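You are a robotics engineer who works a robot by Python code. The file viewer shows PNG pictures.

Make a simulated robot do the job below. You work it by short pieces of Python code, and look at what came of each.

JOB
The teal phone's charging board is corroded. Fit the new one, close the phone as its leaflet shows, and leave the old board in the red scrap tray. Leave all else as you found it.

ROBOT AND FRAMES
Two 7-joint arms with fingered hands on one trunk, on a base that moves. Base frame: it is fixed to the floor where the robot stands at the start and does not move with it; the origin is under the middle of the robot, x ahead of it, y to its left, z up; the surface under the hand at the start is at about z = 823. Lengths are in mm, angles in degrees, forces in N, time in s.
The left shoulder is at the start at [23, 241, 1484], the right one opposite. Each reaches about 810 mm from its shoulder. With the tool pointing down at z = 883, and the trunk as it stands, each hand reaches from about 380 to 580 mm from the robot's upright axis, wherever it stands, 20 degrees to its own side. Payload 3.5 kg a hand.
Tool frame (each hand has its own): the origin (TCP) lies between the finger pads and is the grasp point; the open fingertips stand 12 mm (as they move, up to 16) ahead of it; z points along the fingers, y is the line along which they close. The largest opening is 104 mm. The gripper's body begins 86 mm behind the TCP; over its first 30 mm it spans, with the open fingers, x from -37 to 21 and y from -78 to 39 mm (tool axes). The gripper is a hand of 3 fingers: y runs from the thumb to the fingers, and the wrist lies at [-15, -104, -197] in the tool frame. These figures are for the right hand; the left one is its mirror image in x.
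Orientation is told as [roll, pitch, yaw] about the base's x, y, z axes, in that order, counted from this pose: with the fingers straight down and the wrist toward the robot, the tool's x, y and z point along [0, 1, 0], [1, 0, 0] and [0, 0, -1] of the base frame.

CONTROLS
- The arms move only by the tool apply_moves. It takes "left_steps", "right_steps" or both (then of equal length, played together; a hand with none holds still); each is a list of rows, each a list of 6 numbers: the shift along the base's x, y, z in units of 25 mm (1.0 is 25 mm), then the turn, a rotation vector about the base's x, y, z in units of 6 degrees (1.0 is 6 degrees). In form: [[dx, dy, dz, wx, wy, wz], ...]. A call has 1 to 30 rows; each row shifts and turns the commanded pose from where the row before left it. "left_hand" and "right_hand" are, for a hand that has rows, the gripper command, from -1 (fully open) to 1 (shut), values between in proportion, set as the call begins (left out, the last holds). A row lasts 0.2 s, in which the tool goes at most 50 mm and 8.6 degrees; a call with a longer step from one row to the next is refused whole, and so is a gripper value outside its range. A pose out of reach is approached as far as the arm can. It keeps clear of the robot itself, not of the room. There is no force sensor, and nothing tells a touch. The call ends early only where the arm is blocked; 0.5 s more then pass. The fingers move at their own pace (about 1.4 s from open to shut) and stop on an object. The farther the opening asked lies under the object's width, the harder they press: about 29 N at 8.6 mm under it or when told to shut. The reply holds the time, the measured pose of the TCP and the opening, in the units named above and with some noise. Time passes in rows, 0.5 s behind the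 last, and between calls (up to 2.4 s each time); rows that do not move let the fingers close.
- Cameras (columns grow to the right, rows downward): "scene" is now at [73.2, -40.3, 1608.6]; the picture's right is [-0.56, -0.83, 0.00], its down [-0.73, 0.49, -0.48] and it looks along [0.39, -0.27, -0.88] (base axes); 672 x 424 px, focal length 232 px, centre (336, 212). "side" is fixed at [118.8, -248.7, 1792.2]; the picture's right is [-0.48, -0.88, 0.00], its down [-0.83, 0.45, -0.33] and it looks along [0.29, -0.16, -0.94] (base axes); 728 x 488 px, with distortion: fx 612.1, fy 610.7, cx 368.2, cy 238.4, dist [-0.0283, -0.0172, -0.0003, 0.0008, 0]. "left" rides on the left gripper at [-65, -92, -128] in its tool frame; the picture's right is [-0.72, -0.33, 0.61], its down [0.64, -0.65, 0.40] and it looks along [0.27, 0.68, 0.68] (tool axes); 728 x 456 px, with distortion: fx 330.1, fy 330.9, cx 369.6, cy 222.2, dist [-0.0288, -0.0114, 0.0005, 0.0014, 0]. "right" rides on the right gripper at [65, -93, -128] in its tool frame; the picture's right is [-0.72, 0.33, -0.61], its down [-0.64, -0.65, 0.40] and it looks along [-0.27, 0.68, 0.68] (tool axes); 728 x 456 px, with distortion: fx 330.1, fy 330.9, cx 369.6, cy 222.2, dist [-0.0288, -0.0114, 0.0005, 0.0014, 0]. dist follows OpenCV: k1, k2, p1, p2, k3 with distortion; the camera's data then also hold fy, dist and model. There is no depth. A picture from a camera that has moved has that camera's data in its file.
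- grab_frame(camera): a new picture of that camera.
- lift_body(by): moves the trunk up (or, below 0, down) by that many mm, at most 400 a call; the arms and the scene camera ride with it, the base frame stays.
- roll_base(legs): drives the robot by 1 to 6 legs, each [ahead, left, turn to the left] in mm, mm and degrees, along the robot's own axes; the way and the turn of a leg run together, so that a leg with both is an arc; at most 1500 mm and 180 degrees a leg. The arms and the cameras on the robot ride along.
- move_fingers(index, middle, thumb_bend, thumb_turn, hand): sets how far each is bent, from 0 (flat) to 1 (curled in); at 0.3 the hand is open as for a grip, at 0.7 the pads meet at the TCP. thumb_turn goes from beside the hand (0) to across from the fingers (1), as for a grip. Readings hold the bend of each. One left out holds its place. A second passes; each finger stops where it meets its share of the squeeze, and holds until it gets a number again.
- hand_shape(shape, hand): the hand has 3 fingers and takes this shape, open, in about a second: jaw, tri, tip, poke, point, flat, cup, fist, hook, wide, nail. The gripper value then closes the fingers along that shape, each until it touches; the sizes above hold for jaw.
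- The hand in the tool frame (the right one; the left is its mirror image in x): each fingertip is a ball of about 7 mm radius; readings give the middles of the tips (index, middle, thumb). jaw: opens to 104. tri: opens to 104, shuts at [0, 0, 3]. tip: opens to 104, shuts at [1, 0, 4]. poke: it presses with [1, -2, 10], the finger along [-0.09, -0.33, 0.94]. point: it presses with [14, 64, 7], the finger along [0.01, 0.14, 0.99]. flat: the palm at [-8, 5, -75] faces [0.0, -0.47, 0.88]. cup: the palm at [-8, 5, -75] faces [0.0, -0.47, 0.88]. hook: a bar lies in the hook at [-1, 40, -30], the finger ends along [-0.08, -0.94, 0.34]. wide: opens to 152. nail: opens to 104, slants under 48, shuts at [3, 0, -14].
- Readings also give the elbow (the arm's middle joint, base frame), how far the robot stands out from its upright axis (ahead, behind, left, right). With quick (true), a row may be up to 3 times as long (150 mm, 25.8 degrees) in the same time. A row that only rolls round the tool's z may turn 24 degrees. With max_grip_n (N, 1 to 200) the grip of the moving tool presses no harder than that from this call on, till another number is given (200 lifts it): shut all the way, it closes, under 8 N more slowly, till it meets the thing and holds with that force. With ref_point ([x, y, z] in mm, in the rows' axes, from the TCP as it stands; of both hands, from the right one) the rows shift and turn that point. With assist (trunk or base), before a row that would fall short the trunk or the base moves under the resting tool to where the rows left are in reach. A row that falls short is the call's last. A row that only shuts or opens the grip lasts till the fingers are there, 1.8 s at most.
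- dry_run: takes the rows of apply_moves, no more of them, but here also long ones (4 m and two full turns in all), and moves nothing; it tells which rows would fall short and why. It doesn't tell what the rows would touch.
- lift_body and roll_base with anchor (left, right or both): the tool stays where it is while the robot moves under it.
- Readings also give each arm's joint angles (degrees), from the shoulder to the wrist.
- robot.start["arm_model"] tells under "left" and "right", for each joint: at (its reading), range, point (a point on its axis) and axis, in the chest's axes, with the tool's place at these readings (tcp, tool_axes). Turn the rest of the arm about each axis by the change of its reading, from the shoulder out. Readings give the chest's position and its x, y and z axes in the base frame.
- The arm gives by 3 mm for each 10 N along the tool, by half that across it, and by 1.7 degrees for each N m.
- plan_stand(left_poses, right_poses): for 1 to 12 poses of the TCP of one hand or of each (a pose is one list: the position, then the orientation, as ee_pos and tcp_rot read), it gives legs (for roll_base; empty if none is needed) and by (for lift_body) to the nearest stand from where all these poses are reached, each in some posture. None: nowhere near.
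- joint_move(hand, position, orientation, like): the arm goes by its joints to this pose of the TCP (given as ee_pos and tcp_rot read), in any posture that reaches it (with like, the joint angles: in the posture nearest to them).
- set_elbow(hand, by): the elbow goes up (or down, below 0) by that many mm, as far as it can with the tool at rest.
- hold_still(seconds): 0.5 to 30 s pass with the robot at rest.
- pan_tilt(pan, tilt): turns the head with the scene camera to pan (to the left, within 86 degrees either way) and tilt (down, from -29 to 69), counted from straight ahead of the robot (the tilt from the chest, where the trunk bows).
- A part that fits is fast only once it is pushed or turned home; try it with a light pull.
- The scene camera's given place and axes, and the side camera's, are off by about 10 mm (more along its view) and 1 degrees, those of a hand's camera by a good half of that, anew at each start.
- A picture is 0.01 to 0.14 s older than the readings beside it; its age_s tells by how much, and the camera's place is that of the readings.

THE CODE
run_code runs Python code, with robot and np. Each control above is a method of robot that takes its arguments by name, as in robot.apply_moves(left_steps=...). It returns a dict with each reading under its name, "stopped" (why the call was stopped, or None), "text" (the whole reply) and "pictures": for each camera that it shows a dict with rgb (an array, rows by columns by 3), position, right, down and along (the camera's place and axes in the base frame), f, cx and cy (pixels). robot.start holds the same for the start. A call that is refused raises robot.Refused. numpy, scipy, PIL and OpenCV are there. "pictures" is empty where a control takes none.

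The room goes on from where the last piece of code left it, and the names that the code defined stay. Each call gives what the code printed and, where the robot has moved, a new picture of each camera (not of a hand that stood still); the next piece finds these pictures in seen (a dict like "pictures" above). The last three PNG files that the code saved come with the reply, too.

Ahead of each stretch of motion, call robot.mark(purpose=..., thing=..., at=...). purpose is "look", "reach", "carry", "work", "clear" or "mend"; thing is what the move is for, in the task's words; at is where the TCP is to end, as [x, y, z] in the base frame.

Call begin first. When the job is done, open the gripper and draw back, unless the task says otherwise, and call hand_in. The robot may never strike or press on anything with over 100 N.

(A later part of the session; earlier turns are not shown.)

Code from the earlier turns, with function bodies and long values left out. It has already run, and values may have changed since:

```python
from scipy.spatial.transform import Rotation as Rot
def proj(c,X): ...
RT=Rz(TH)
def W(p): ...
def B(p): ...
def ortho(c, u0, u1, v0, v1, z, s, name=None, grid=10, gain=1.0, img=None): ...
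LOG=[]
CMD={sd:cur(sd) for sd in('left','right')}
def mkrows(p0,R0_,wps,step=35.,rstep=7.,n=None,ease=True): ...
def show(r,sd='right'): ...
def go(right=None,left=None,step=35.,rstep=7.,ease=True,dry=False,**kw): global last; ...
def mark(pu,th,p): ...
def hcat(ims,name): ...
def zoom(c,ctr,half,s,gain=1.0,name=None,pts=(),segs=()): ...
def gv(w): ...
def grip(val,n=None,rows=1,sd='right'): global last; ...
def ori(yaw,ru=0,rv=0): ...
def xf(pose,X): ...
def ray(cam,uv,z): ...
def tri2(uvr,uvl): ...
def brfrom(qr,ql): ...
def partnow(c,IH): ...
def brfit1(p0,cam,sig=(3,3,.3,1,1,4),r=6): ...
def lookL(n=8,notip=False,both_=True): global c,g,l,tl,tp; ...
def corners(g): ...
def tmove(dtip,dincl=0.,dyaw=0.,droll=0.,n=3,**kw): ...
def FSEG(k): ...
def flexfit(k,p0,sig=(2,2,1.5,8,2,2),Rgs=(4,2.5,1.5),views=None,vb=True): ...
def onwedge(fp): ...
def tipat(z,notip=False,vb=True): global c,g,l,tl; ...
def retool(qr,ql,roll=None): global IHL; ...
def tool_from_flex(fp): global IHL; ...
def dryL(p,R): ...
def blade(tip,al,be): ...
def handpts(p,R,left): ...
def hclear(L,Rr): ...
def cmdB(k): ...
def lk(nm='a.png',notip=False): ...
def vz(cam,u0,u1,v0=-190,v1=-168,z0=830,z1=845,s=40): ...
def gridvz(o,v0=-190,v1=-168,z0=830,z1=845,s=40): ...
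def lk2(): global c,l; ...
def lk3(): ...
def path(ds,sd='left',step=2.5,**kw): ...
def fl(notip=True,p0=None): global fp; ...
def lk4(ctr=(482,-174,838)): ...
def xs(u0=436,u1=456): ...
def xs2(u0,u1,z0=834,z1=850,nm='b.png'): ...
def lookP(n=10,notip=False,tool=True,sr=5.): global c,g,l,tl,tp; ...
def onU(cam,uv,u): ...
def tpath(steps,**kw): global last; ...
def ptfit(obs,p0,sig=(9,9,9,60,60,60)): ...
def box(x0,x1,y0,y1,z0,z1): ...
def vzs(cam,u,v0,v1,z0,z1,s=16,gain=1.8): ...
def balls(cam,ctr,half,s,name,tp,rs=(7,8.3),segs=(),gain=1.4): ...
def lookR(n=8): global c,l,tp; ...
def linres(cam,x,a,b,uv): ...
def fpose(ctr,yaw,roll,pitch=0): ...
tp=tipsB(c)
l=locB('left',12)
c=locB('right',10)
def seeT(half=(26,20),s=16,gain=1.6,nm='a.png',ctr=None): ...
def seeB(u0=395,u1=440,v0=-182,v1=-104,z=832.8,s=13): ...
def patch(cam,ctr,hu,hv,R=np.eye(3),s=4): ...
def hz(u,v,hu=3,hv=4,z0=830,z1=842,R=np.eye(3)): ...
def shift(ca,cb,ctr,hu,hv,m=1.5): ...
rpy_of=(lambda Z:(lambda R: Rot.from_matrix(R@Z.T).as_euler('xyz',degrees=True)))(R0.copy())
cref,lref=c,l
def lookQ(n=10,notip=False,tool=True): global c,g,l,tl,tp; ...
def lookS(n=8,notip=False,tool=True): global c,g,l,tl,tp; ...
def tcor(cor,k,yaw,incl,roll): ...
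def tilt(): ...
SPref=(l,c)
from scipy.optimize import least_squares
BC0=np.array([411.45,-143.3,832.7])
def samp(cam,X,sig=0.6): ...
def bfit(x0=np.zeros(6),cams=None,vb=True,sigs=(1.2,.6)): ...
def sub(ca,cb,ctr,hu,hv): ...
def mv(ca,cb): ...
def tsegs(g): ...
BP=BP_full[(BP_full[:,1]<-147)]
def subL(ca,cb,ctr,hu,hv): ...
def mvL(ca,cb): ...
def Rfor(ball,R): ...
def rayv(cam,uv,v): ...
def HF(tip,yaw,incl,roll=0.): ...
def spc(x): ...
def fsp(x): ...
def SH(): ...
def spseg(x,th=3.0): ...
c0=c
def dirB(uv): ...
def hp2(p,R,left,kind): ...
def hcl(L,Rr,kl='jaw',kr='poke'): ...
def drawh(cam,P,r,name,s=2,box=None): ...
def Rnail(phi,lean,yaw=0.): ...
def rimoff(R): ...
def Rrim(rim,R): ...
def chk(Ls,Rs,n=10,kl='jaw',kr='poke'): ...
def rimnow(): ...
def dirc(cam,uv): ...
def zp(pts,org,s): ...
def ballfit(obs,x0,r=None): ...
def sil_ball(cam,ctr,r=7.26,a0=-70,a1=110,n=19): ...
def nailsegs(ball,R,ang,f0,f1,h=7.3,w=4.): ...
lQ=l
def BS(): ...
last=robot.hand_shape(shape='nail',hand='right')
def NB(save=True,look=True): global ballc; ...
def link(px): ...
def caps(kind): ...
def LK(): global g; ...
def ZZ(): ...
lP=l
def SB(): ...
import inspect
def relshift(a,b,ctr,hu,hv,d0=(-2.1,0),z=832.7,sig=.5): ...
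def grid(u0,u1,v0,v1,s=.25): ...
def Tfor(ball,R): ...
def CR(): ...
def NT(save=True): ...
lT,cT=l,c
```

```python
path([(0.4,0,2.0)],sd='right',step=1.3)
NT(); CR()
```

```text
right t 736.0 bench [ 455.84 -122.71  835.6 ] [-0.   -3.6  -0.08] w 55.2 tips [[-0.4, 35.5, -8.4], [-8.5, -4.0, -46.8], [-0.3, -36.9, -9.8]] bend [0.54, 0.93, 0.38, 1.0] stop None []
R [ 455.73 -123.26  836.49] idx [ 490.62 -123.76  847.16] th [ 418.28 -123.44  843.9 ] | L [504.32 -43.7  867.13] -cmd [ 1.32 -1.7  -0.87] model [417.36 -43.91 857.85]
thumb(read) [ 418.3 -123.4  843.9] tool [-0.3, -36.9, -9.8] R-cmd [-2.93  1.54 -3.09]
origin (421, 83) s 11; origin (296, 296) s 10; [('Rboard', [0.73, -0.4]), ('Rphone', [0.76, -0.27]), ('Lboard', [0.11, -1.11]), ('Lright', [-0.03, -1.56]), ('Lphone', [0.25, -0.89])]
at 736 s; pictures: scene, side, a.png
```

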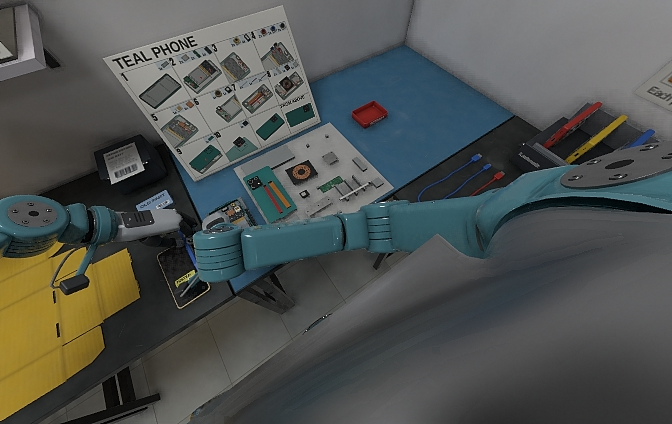

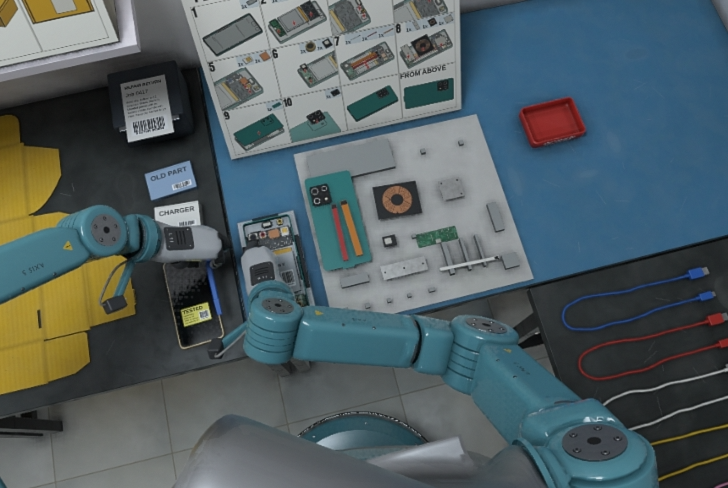

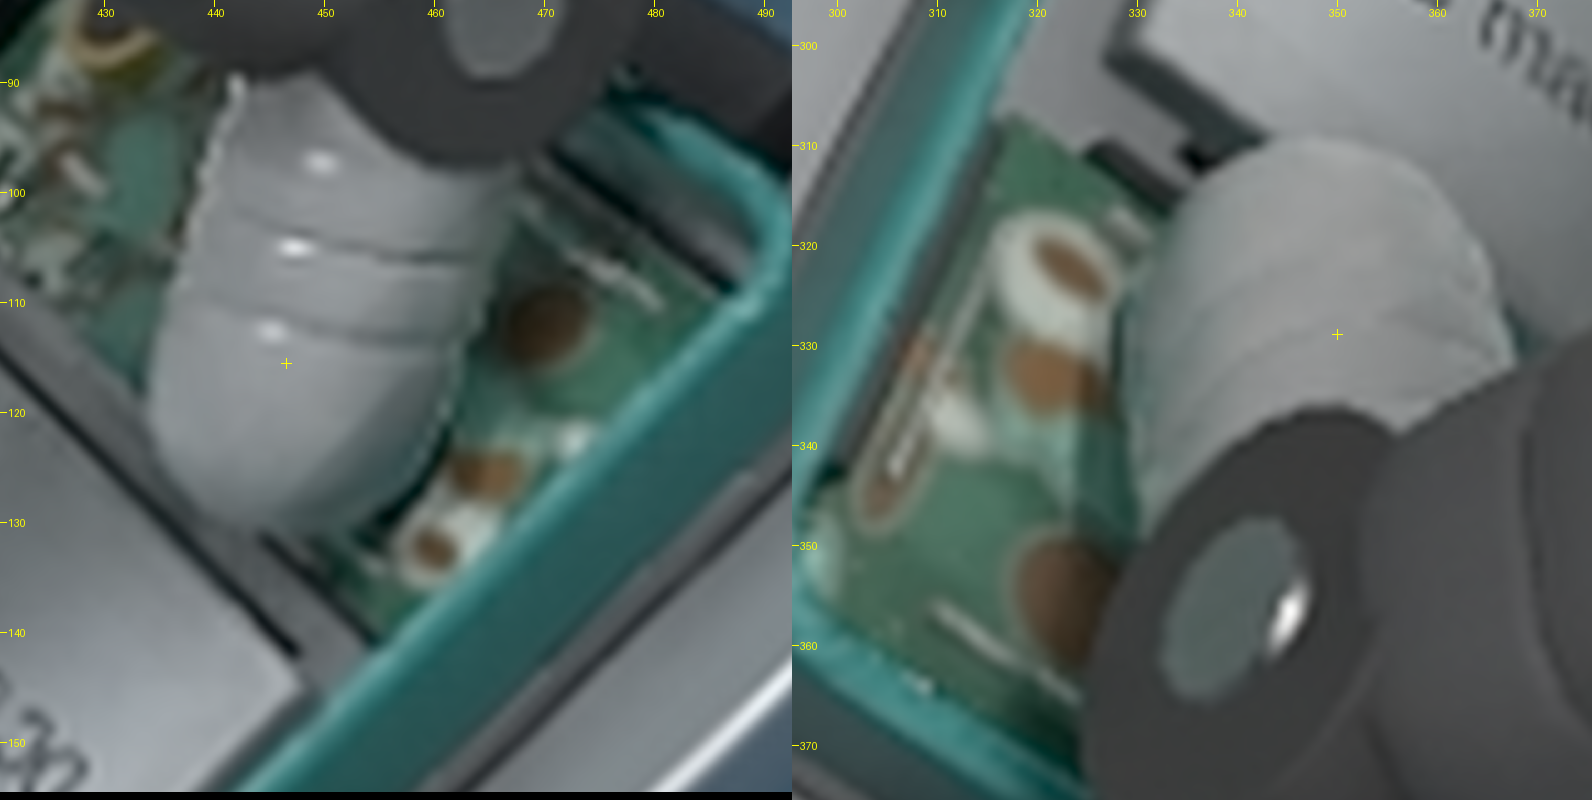

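```python
def rturn(pt,drv,d=(0,0,0),n=3,dru=0,**kw):
    global last
    p,R=cmdB('right'); off=np.array(pt,float)-c['tcp']; dR=Rot.from_rotvec(np.radians([dru,drv,0])).as_matrix()
    p2=p+off-dR@off+np.array(d,float); nx=(W(p2),RT@dR@R)
    rows=list(mkrows(*CMD['right'],[nx],n=n,ease=False))
    r=robot.apply_moves(right_steps=rows,**kw); last=r; LOG.append(r); CMD['right']=nx; show(r,'right'); return r
rturn((421,-123,835),4.0,(0.3,0,0.3),3)
NT(); CR(); print(tp[0])
```

```text
right t 737.1 bench [ 459.67 -123.15  835.2 ] [-0.1   0.1  -0.18] w 54.5 tips [[-0.5, 34.0, -8.5], [-8.5, -4.0, -46.8], [0.3, -33.4, -10.7]] bend [0.54, 0.93, 0.38, 1.0] stop None []
R [ 459.74 -123.87  836.  ] idx [ 493.75 -124.48  844.48] th [ 426.35 -123.42  846.71] | L [504.78 -43.76 866.75] -cmd [ 1.78 -1.76 -1.25] model [417.81 -43.97 857.49]
thumb(read) [ 426.4 -123.4  846.7] tool [0.3, -33.4, -10.7] R-cmd [ 0.76  0.93 -1.46]
origin (422, 82) s 11; origin (288, 304) s 10; [('Rboard', [-0.91, -3.83]), ('Rphone', [0.13, 0.61]), ('Lboard', [-0.37, -4.56]), ('Lright', [1.06, -3.17]), ('Lphone', [0.11, 0.19])]
[ 493.75 -124.48  844.48]
at 737 s; pictures: scene, right, side, a.png
```

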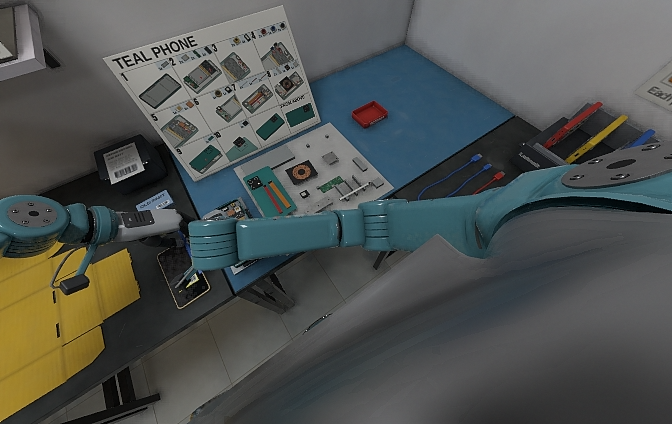

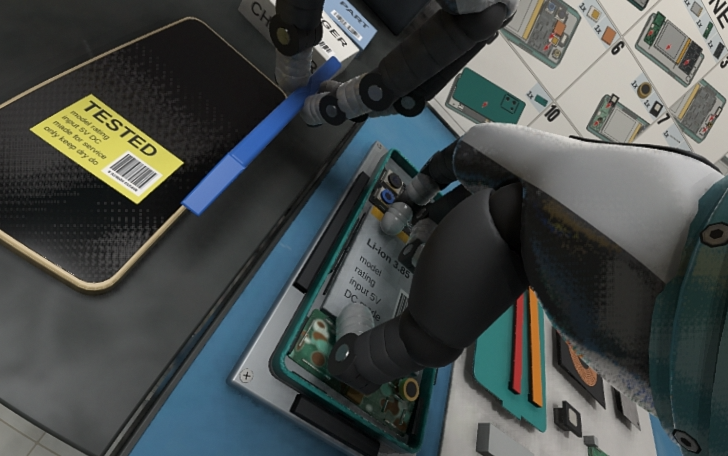

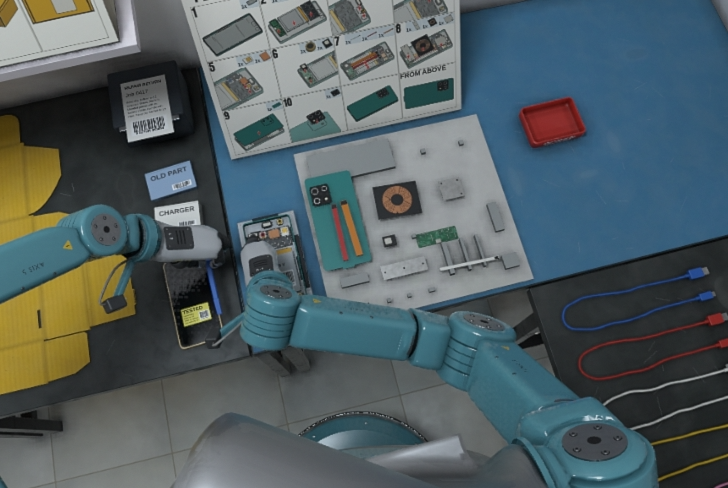

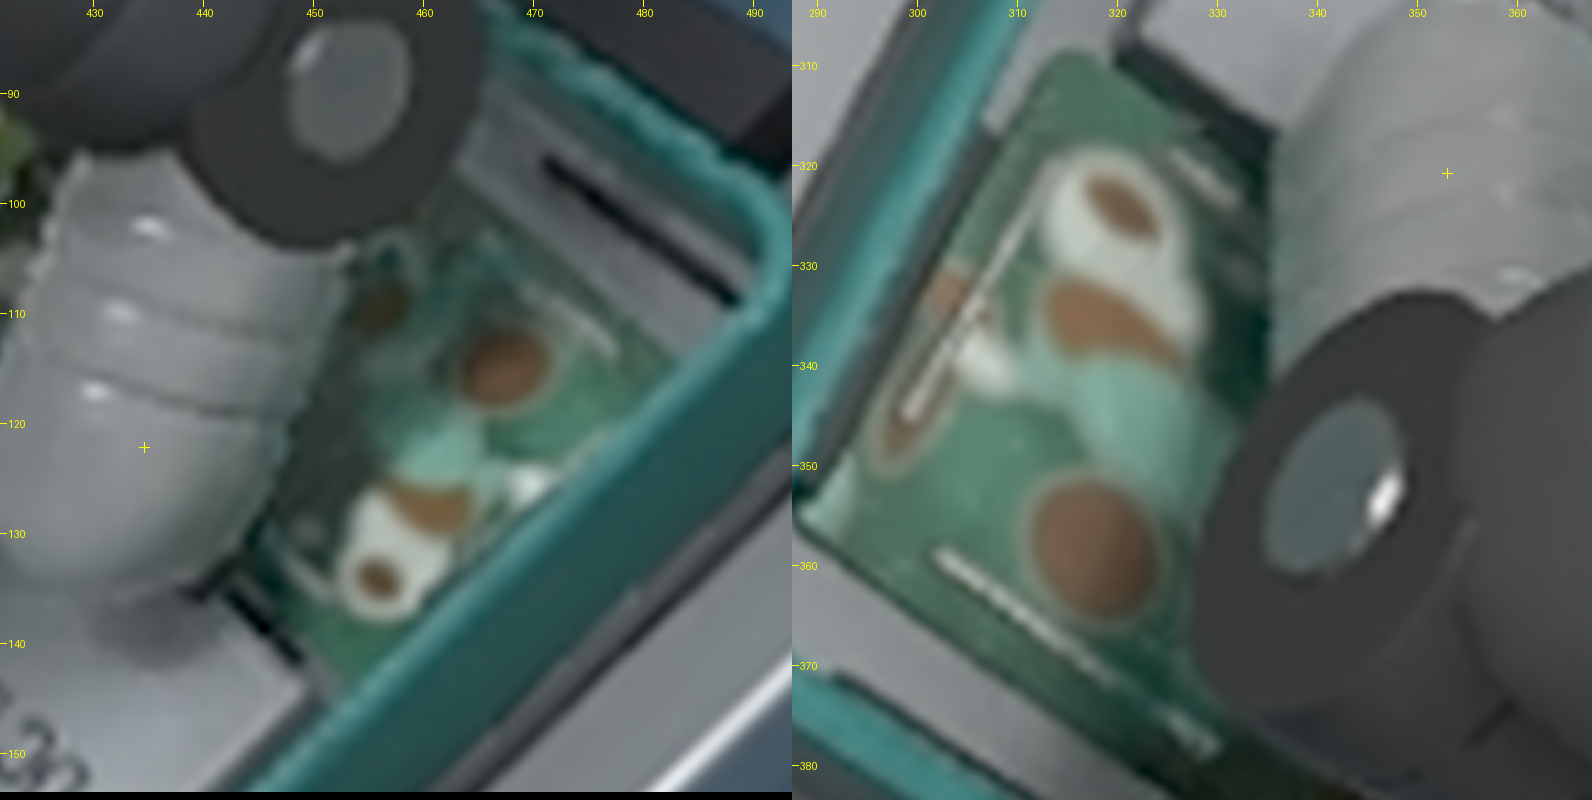

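```python
hcat([zoom(l,(415,-145,836),(62,62),7,gain=1.5),zoom(c,(415,-145,836),(80,62),5,gain=1.6)],'a.png')
hcat([ortho(k,388,445,-188,-98,834,9,None,10,1.6) for k in (l,c)],'b.png')
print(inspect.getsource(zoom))
```

```text
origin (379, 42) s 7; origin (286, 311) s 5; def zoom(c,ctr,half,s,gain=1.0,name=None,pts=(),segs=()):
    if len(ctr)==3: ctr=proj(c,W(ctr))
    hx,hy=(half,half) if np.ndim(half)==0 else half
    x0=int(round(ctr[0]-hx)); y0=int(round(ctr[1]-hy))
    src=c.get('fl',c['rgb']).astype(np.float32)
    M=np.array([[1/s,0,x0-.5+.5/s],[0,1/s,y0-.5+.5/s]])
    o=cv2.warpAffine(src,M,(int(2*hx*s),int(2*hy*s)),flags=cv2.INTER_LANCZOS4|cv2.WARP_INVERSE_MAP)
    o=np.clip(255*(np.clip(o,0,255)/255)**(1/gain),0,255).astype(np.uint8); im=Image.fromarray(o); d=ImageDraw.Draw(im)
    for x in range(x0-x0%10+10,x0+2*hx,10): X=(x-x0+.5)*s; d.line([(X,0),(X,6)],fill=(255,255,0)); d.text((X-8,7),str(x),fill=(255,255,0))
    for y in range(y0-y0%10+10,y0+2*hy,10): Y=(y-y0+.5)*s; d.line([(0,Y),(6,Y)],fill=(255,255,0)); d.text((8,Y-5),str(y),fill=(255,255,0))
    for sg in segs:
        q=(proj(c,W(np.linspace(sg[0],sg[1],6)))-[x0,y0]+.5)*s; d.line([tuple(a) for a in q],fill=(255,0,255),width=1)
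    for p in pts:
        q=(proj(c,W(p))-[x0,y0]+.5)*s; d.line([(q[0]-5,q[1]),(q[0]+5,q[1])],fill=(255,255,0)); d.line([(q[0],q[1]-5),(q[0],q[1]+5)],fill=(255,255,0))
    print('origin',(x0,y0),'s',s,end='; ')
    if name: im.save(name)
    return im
at 737 s; pictures: a.png, b.png
```

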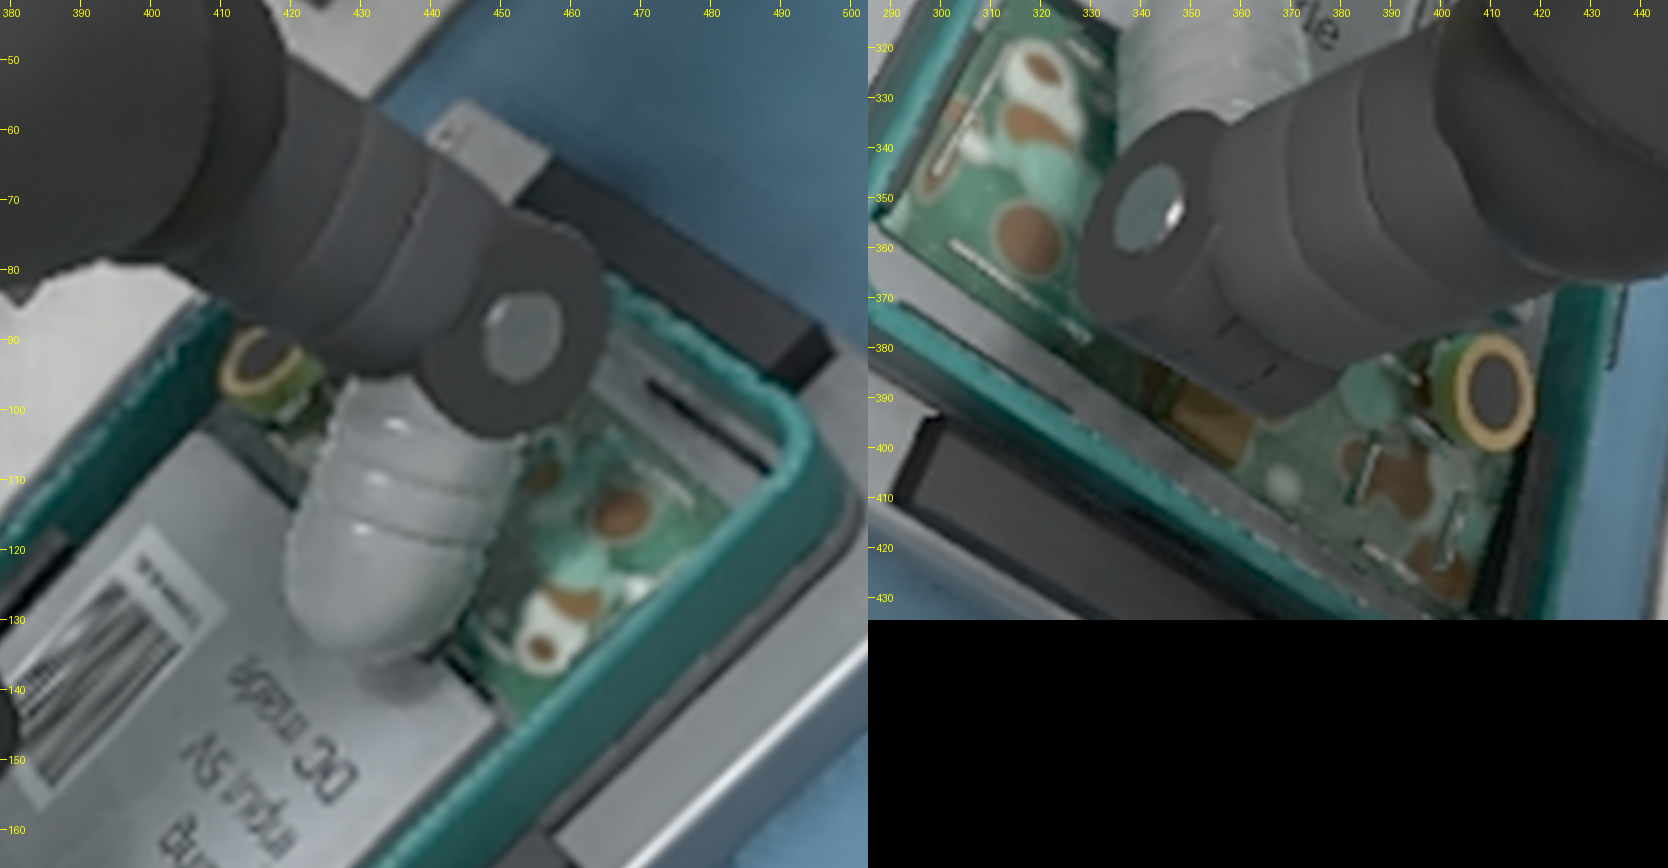

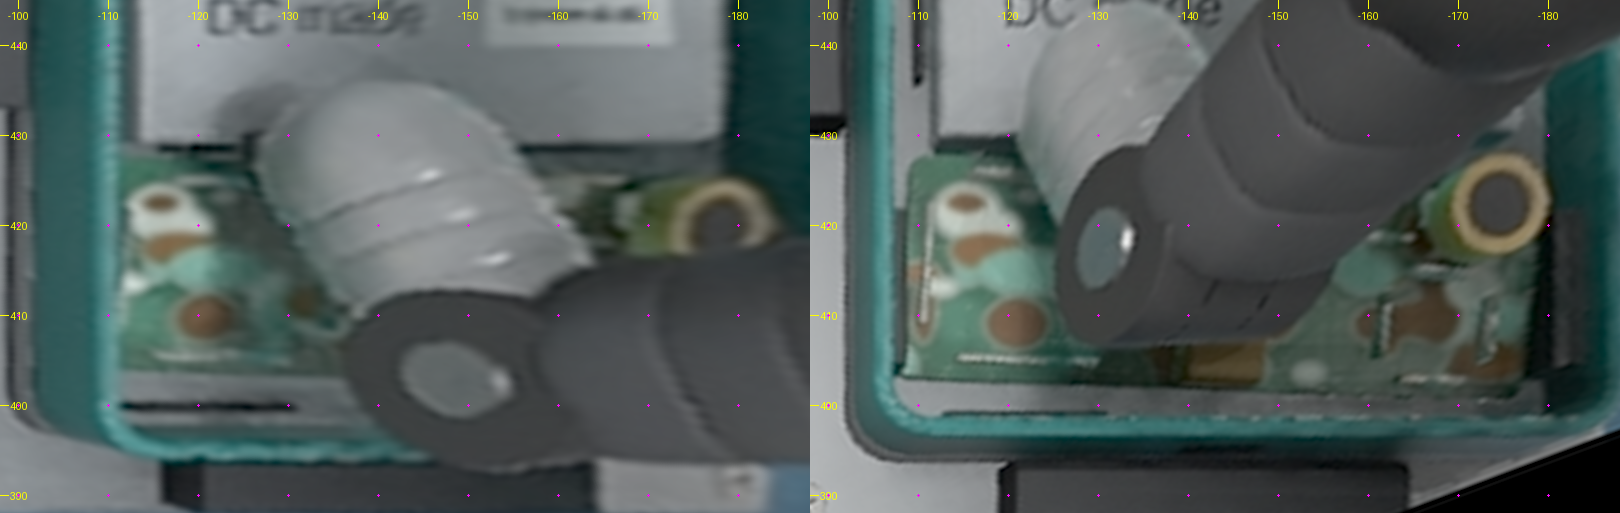

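```python
print('motor',tri2((410.5,389.5),(416.7,92.3)))
print('disk',tri2((317.7,358.3),(467.3,114.8)),'farspot',tri2((320.3,324.3),(455.8,134.3)),'white',tri2((306.7,339.8),(469.6,125.5)))
print(BC0,BP.min(0),BP.max(0),[B(k['position']).round(0) for k in SPref])
# texture-referenced fit: features of the board in its seat, as seen in lQ and cP/cT
regsQ=[grid(403,409.5,-126,-112.5),grid(409.5,420,-117,-112.5)]
def bfit2(x0,sets,vb=True):
    x=np.array(x0,float); C0=np.array([411.5,-143.3,832.7])
    for sig in (1.2,.6):
        refs=[samp(a,R_+off,sig) for a,b,R_,off in sets]
        def f(x):
            o=[]
            for (a,b,R_,off),r in zip(sets,refs):
                X=xf(fpose(C0+x[:3],x[3],x[4],x[5]),R_-C0); s=samp(b,X,sig); o.append(((s-s.mean(0))/s.std()-(r-r.mean(0))/r.std()).ravel())
            return np.concatenate(o)
        r=least_squares(f,x,loss='soft_l1',f_scale=.3,x_scale=[1,1,1,2,2,2]); x=r.x
    P=fpose(C0+x[:3],x[3],x[4],x[5])
    if vb:
        print('board d',x[:3].round(2),'yaw,roll,pitch',x[3:].round(1),'rms',np.sqrt((r.fun**2).mean()).round(2))
        print('top corners NL,FL,FR,NR',xf(P,[(-12,35,0),(12,35,0),(12,-35,0),(-12,-35,0)]).round(1).tolist())
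    return x
Z0=np.zeros(3); offQ=np.array([0.3,0,0])
sets=[(lQ,k,R_,offQ) for k in (l,c) for R_ in regsQ]+[(lQ,c,grid(400.5,405.5,-157,-150),offQ)]
bx=bfit2([2.6,0,1,-1.5,0,-5],sets)
```

```text
motor (array([ 419.76, -170.59,  838.64]), [0.09, 0.09])
disk (array([ 409.44, -121.28,  833.56]), [0.2, 0.2]) farspot (array([ 422.4 , -115.26,  834.41]), [0.22, 0.22]) white (array([ 413.32, -112.91,  833.75]), [0.22, 0.22])
[ 411.45 -143.3   832.7 ] [ 400.  -163.   832.7] [ 422.4 -147.4  832.7] [array([376., -50., 949.]), array([ 360., -408.,  983.])]
board d [ 3.35 -0.95  0.49] yaw,roll,pitch [-1.7  0.9 -4.3] rms 0.81
top corners NL,FL,FR,NR [[403.9, -108.9, 832.8], [427.8, -109.6, 834.7], [425.8, -179.6, 833.5], [401.9, -178.9, 831.7]]
at 737 s; pictures: none, as the robot has not moved
```

```python
im1=zoom(c0,(345,300),(110,110),3.6,gain=1.6); im2=zoom(c,(360,300),(110,110),3.6,gain=1.6); hcat([im1,im2],'a.png')
print(c0['tcp'],rpy_of(c0['Rt']))
```

```text
origin (235, 190) s 3.6; origin (250, 190) s 3.6; [ 453.76 -149.85  830.89] [-0.06 -0.07  2.57]
at 737 s; pictures: a.png
```

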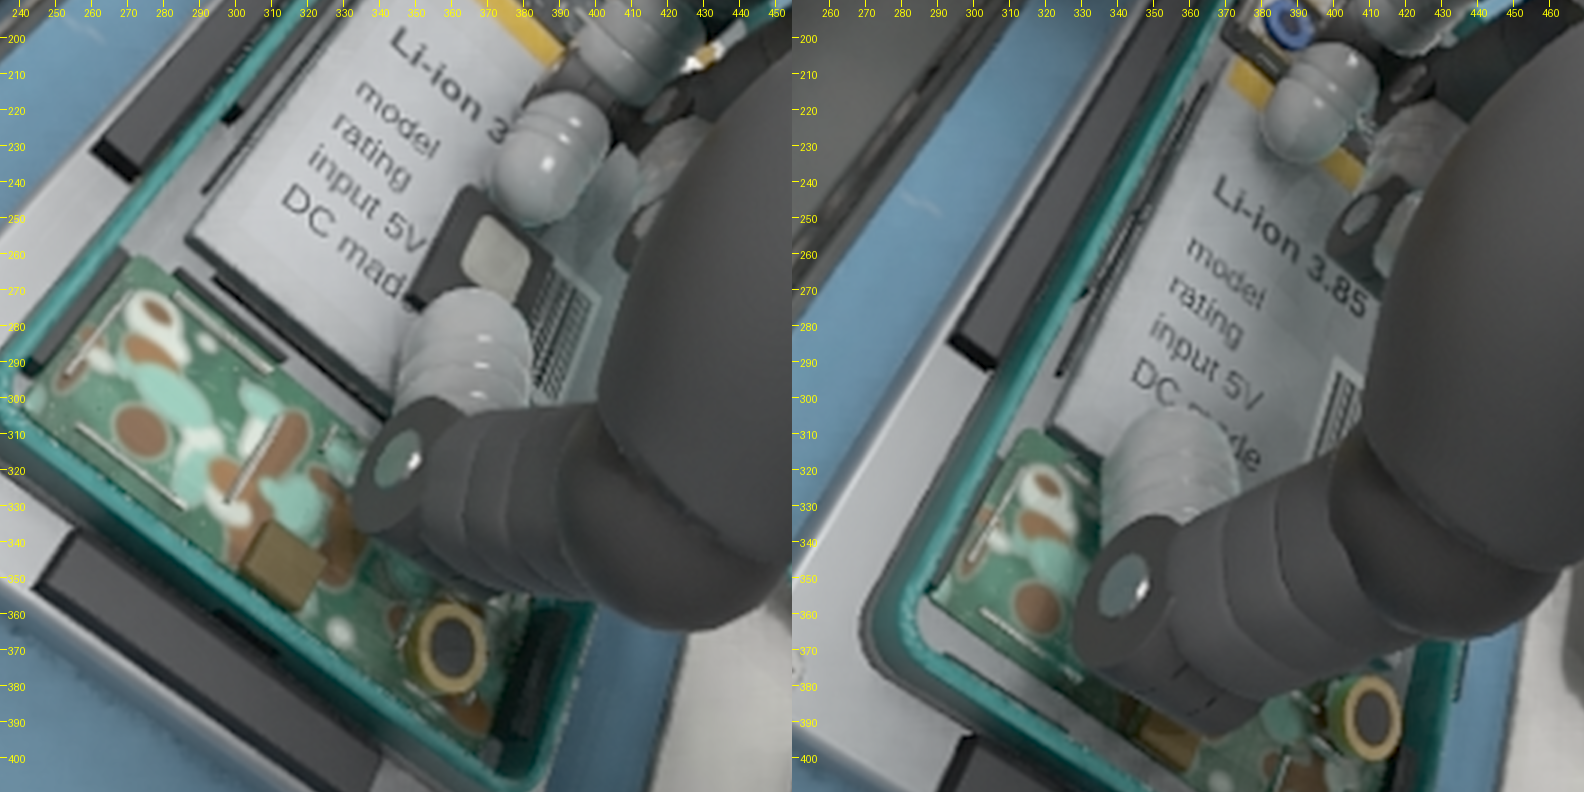

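```python
def toolpt(cam,uv,xt):
    C,d=dirc(cam,uv); Ct=cam['Rt'].T@(C-cam['tcp']); dt=cam['Rt'].T@d; return Ct+dt*(xt-Ct[0])/dt[0]
print('now',toolpt(c,(341.5,353),6.65),'c0',toolpt(c0,(345,317),6.65+1.5),toolpt(c0,(345,317),6.65))
print('now tri',c['Rt'].T@(tri2((341.5,353),(453,89.5))[0]-c['tcp']))
for r in LOG[-140:]:
    if r.get('right_shape')=='nail' and abs(B(r['right_ee_pos'])[0]-454)<3 and abs(B(r['right_ee_pos'])[1]+150)<4: print(r['time_s'],r['right_width'],r['right_fingertips'])
```

```text
now [  6.65 -54.56 -24.24] c0 [  8.15 -38.49 -18.11] [  6.65 -36.68 -14.95]
now tri [  4.67 -52.75 -21.02]
641.6 38.8 [[2.2, 25.7, -13.7], [-9.5, -3.3, -47.6], [2.2, -25.0, -15.1]]
642.5 32.2 [[2.2, 23.5, -13.9], [-9.5, -3.3, -47.6], [0.9, -24.4, -14.4]]
644.7 16.4 [[2.7, 15.0, -12.9], [-8.1, -2.8, -55.8], [3.4, -17.9, -14.4]]
645.5 16.3 [[2.7, 15.0, -12.9], [-9.0, -2.6, -57.6], [2.7, -17.4, -13.8]]
at 737 s; pictures: none, as the robot has not moved
```

```python
MOT=np.array([419.8,-170.6,838.6]); RZ=ori(0,0,0)
mark('reach','vibration motor',(425,-171,846))
go(right=[((457,-126,852),RZ),((442,-150,866),RZ)],step=18)
r=robot.hand_shape(shape='tip',hand='right'); last=r; LOG.append(r); show(r)
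go(right=[((425,-172,858),RZ)],step=6,right_hand=gv(20),max_grip_n=30)
lookS(tool=False)
hcat([zoom(l,(420,-170,845),(45,45),9,gain=1.6,pts=[tp[0],tp[2],MOT]),zoom(c,(422,-170,845),(60,60),7,gain=1.6,pts=[tp[0],tp[2],MOT])],'a.png')
```

```text
right t 738.5 bench [ 442.74 -147.9   862.6 ] [-0.1   0.1  -0.08] w 54.8 tips [[0.6, 33.8, -8.8], [-8.5, -4.0, -46.8], [0.0, -35.0, -10.6]] bend [0.54, 0.93, 0.38, 1.0] stop None []
right t 739.4 bench [ 442.79 -148.09  862.8 ] [-0.1   0.1  -0.18] w 92.4 tips [[-0.8, 58.2, 1.7], [-8.5, -4.0, -46.8], [1.6, -58.4, 1.9]] bend [0.31, 0.93, 0.34, 0.97] stop None []
right t 741.3 bench [ 426.34 -168.79  854.8 ] [-0.1   0.1  -0.08] w 16.1 tips [[1.0, 16.0, 2.8], [-8.5, -4.0, -46.8], [-0.1, -16.7, 3.0]] bend [0.62, 0.93, 0.63, 1.0] stop None []
R [ 426.23 -170.79  856.69] idx [ 442.24 -169.85  853.9 ] th [ 409.53 -170.84  853.68] | L [504.62 -43.16 867.43] -cmd [ 1.62 -1.16 -0.57] model [417.67 -43.47 858.  ]
origin (367, 42) s 9; origin (287, 223) s 7;
at 741 s; pictures: scene, right, side, a.png
```

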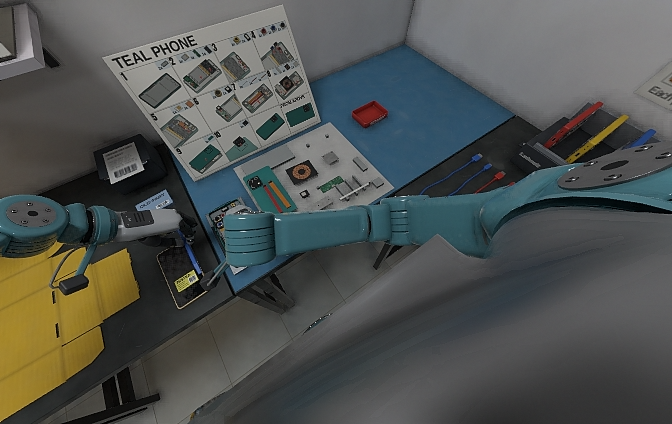

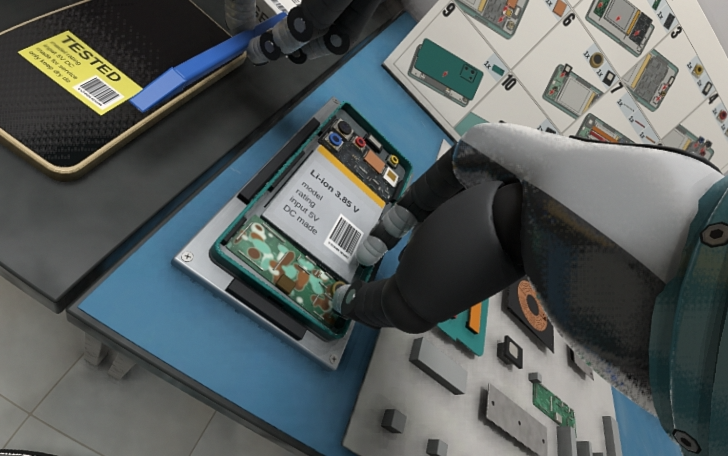

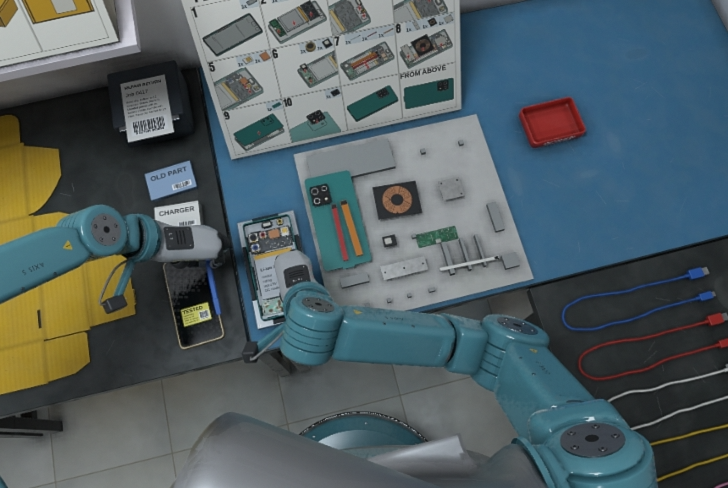

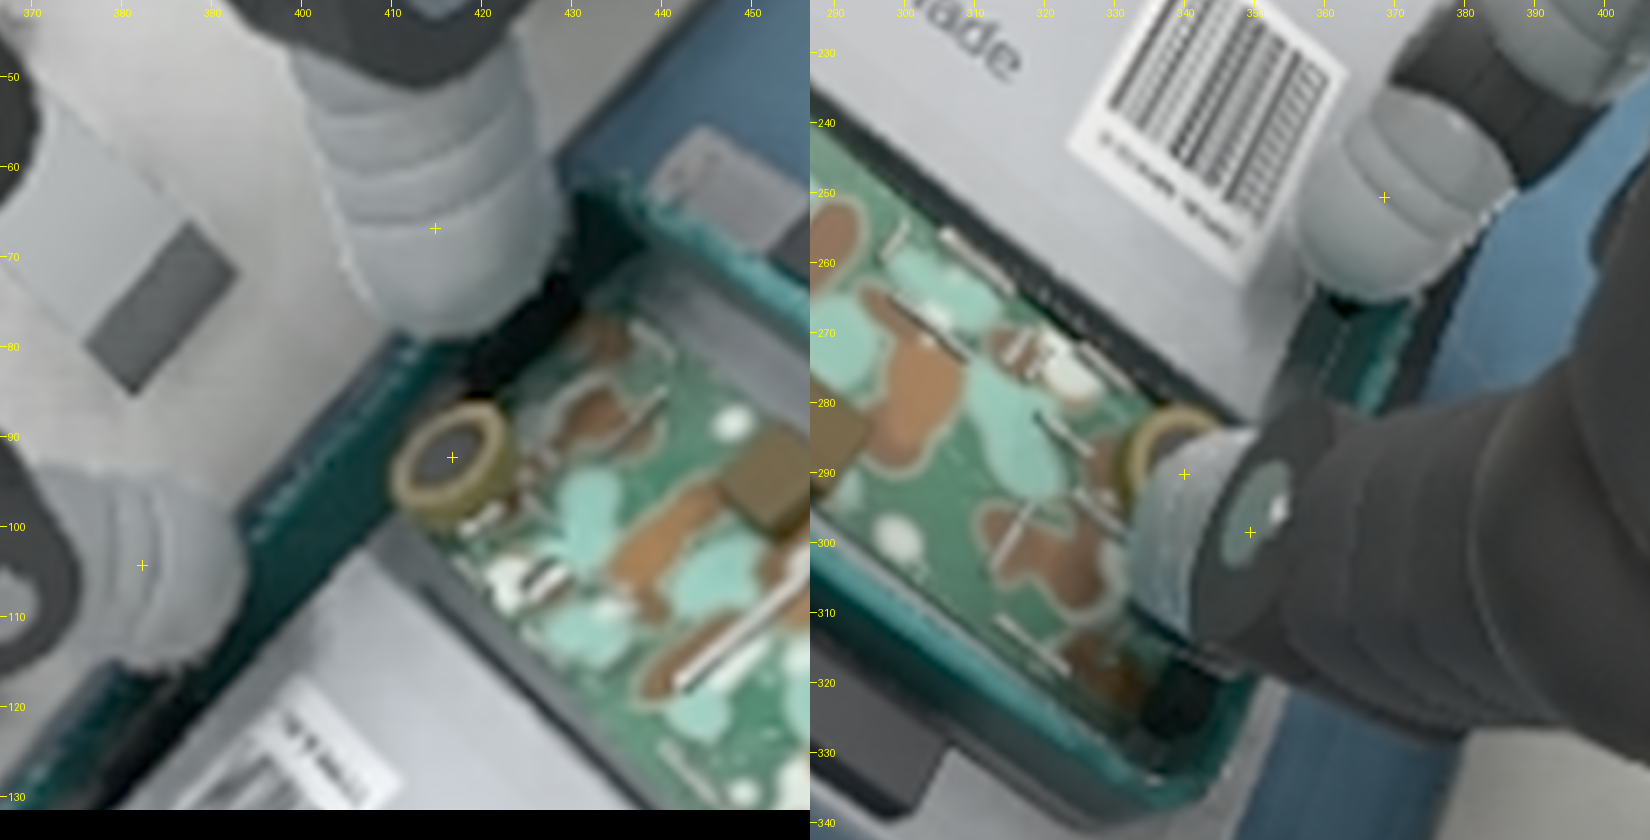

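```python
from scipy.ndimage import map_coordinates,gaussian_filter1d
def motfit(cams,x0,arcs=None,vb=True):
    # dark centre disc (radius r1) inside gold ring: fit centre from the dark->gold edge
    x=np.array(x0,float); r1=3.3
    for it in range(4):
        ob=[]
        for k,cam in enumerate(cams):
            gy=cam.get('fl',cam['rgb']).astype(np.float32); a0,a1=(arcs[k] if arcs else (0,345))
            for a in np.radians(np.linspace(a0,a1,18)):
                rs=np.linspace(r1-1.6,r1+1.3,59); U=proj(cam,W(x+np.outer(rs,[np.cos(a),np.sin(a),0])))
                V=map_coordinates(gy[...,0],[U[:,1],U[:,0]],order=3); G=gaussian_filter1d(V,3,order=1); ob.append((cam,U[G.argmax()]))
        def f(p):
            return [np.linalg.norm(ray(cam,uv,p[2])[:2]-p[:2])-p[3] for cam,uv in ob]+[0.02*(p[2]-x0[2])]
        s=least_squares(f,np.r_[x,r1],loss='soft_l1',f_scale=.15); x=s.x[:3]; r1=s.x[3]
    if vb: print('motor',x.round(2),'r_dark',round(r1,2),'med',np.median(abs(s.fun)).round(2))
    return x
MOT=motfit([l,c],MOT,[(0,345),(-10,110)])
def bfitball(ctr,r,arcs):
    c0_=np.array(ctr,float); ctr=c0_.copy()
    for it in range(4):
        rays=[]
        for cam,(a0,a1) in zip((l,c),arcs):
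            if a0 is not None: rays+=[dirc(cam,p) for p in sil_ball(cam,ctr,r=r,a0=a0,a1=a1,n=14)]
        f=lambda x:np.r_[[np.linalg.norm(np.cross(x-C,d))-r for C,d in rays],0.08*(x-c0_)]
        s=least_squares(f,ctr,loss='soft_l1',f_scale=.15); ctr=s.x
    print(ctr.round(2),np.median(abs(s.fun)).round(2)); return ctr
bi=bfitball(tp[0],7.1,[(-70,85),(20,190)]); bt=bfitball(tp[2],8.3,[(-10,160),(140,230)])
circ=lambda p,r:[(p+r*np.array([np.cos(a),np.sin(a),0]),p+r*np.array([np.cos(a+.3),np.sin(a+.3),0])) for a in np.arange(0,6.28,.6)]
hcat([zoom(l,MOT,(22,22),18,gain=1.6,segs=circ(MOT,5)+circ(MOT-[0,0,3],5),pts=[bt]),zoom(c,MOT,(26,26),15,gain=1.6,segs=circ(MOT,5)+circ(MOT-[0,0,3],5),pts=[bt])],'a.png')
```

```text
motor [ 420.01 -170.08  839.39] r_dark 3.42 med 0.11
[ 442.18 -170.79  852.04] 0.15
[ 408.37 -170.37  853.71] 0.22
origin (394, 70) s 18; origin (314, 263) s 15;
at 741 s; pictures: a.png
```

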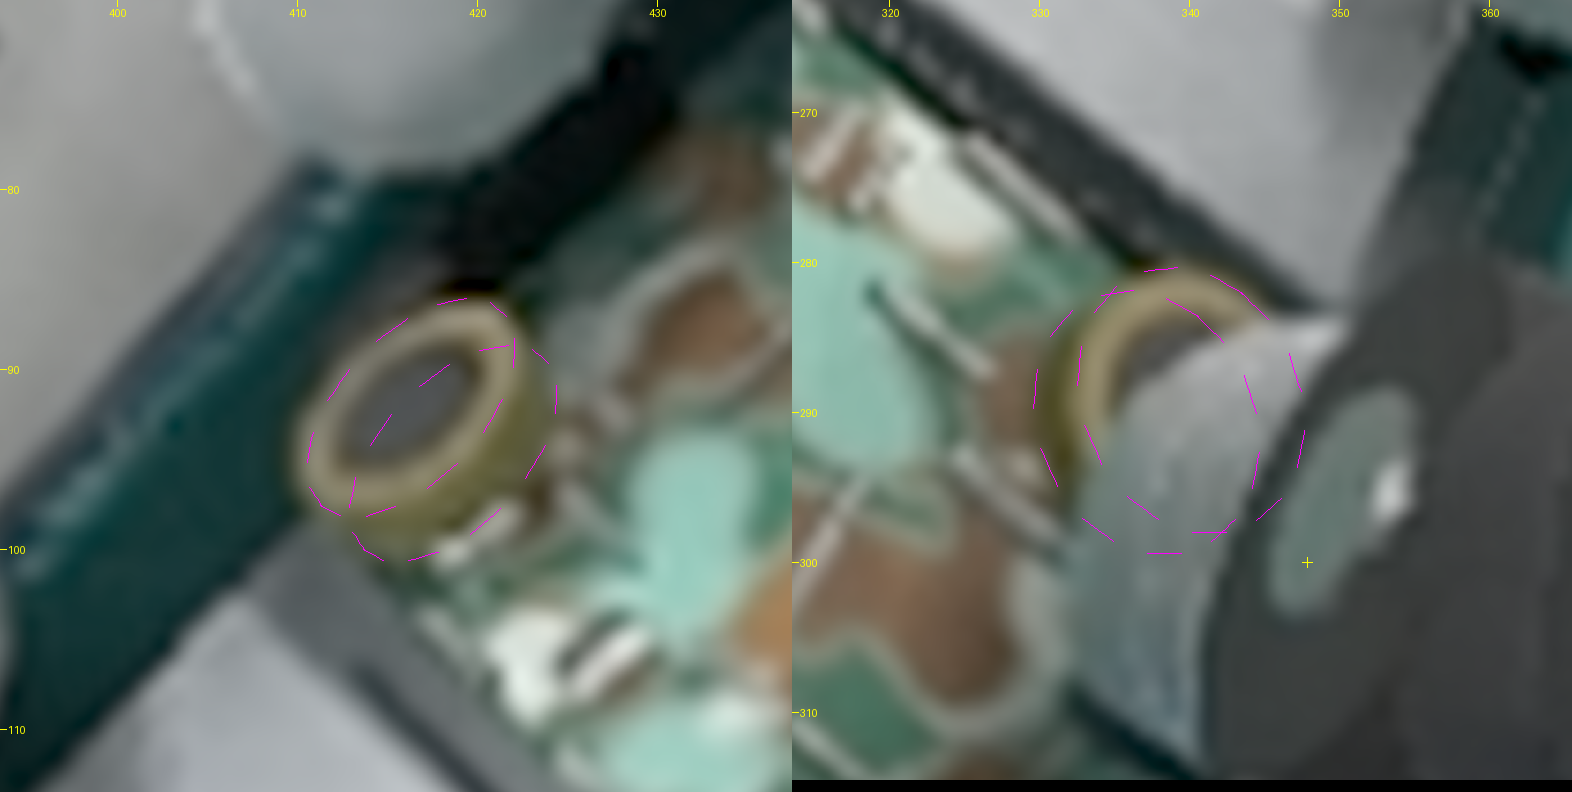

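```python
rturn(c['tcp'],-2.0,(-1.8,0.2,-6.6),3)
def MP():
    global bi,bt
    lookS(tool=False)
    bi=bfitball(tp[0],7.1,[(-70,85),(20,190)]); bt=bfitball(tp[2],8.3,[(-10,160),(140,230)]); print('R-cmd',(c['tcp']-cmdB('right')[0]).round(2))
    hcat([zoom(l,(422,-170,842),(36,36),11,gain=1.6,pts=[bi,bt],segs=circ(MOT,5)),zoom(c,(424,-170,842),(44,44),9,gain=1.6,pts=[bi,bt],segs=circ(MOT,5))],'a.png')
MOT=np.array([420.0,-170.3,838.9]); MP()
```

```text
right t 742.4 bench [ 424.8  -169.61  848.6 ] [-0.   -1.9  -0.18] w 17.5 tips [[1.0, 16.0, 2.8], [-8.5, -4.0, -46.8], [-0.3, -17.6, 2.5]] bend [0.62, 0.93, 0.63, 1.0] stop None []
R [ 424.41 -170.9   850.09] idx [ 440.48 -169.94  847.76] th [ 406.89 -171.17  847.08] | L [504.59 -43.26 867.35] -cmd [ 1.59 -1.26 -0.65] model [417.64 -43.55 857.91]
[ 440.6  -170.76  846.31] 0.11
[ 406.09 -171.01  846.34] 0.1
R-cmd [ 1.21  0.9  -1.31]
origin (376, 56) s 11; origin (309, 232) s 9;
at 742 s; pictures: scene, right, side, a.png
```

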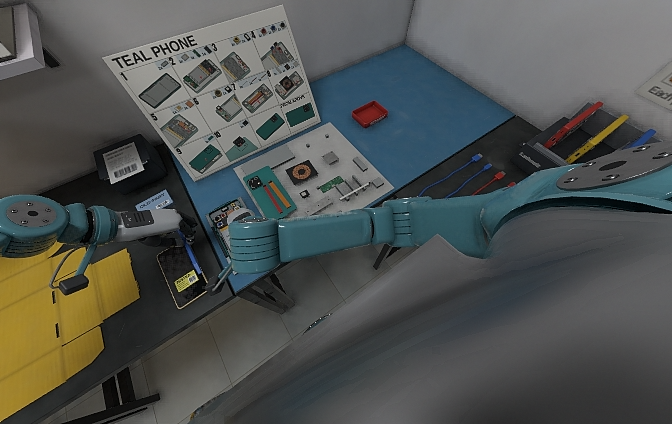

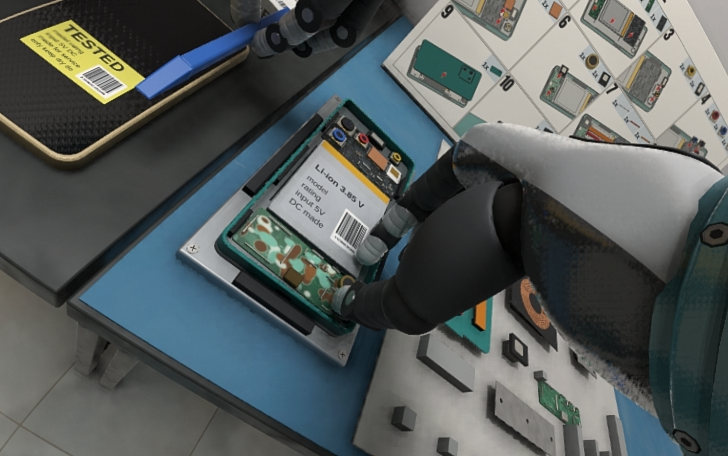

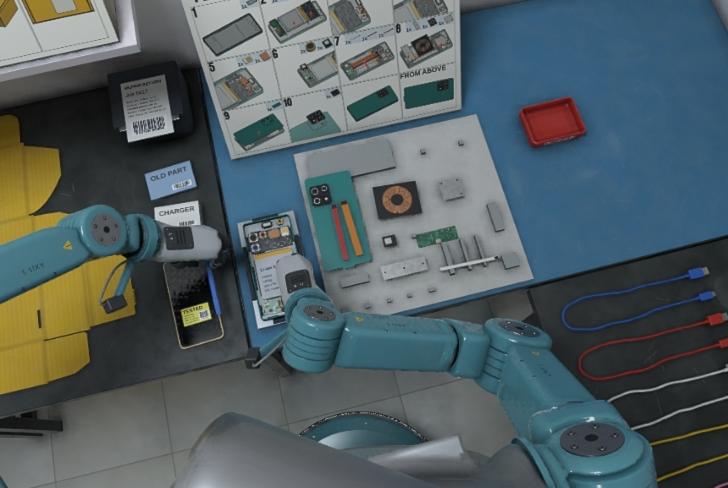

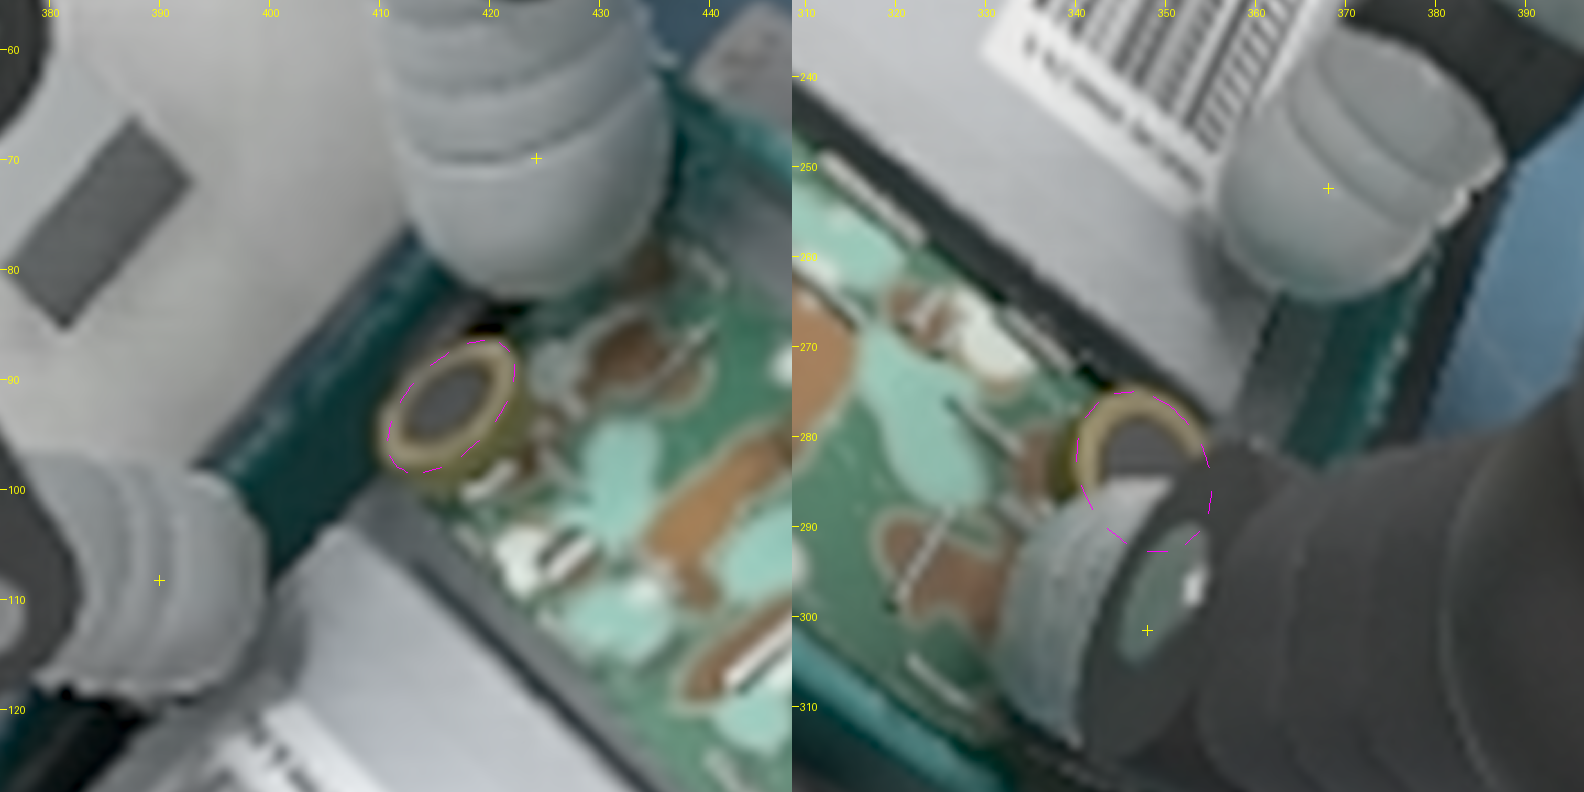

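```python
rturn(c['tcp'],-1.0,(0.9,0.4,-3.4),2)
grip(1.0,4,rows=8)
MP()
```

```text
right t 743.3 bench [ 426.54 -171.11  847.  ] [-0.1  -3.   -0.18] w 18.4 tips [[1.0, 16.0, 2.8], [-8.5, -4.0, -46.8], [-0.3, -17.6, 2.5]] bend [0.62, 0.93, 0.63, 1.0] stop None []
right t 745.7 bench [ 425.7 -170.3  847.6] [-0.   -3.   -0.08] w 0.2 tips [[0.9, 3.9, 4.3], [-8.3, -3.4, -54.9], [0.3, -7.6, 3.4]] bend [0.69, 0.98, 0.7, 1.0] stop None []
R [ 425.07 -170.57  848.24] idx [ 429.19 -169.69  844.15] th [ 417.66 -170.25  844.45] | L [504.43 -43.11 867.63] -cmd [ 1.43 -1.11 -0.37] model [417.49 -43.42 858.18]
[ 429.92 -166.22  846.26] 0.96
[ 418.35 -171.05  843.76] 0.27
R-cmd [0.97 0.83 0.24]
origin (376, 57) s 11; origin (311, 232) s 9;
at 746 s; pictures: scene, right, side, a.png
```

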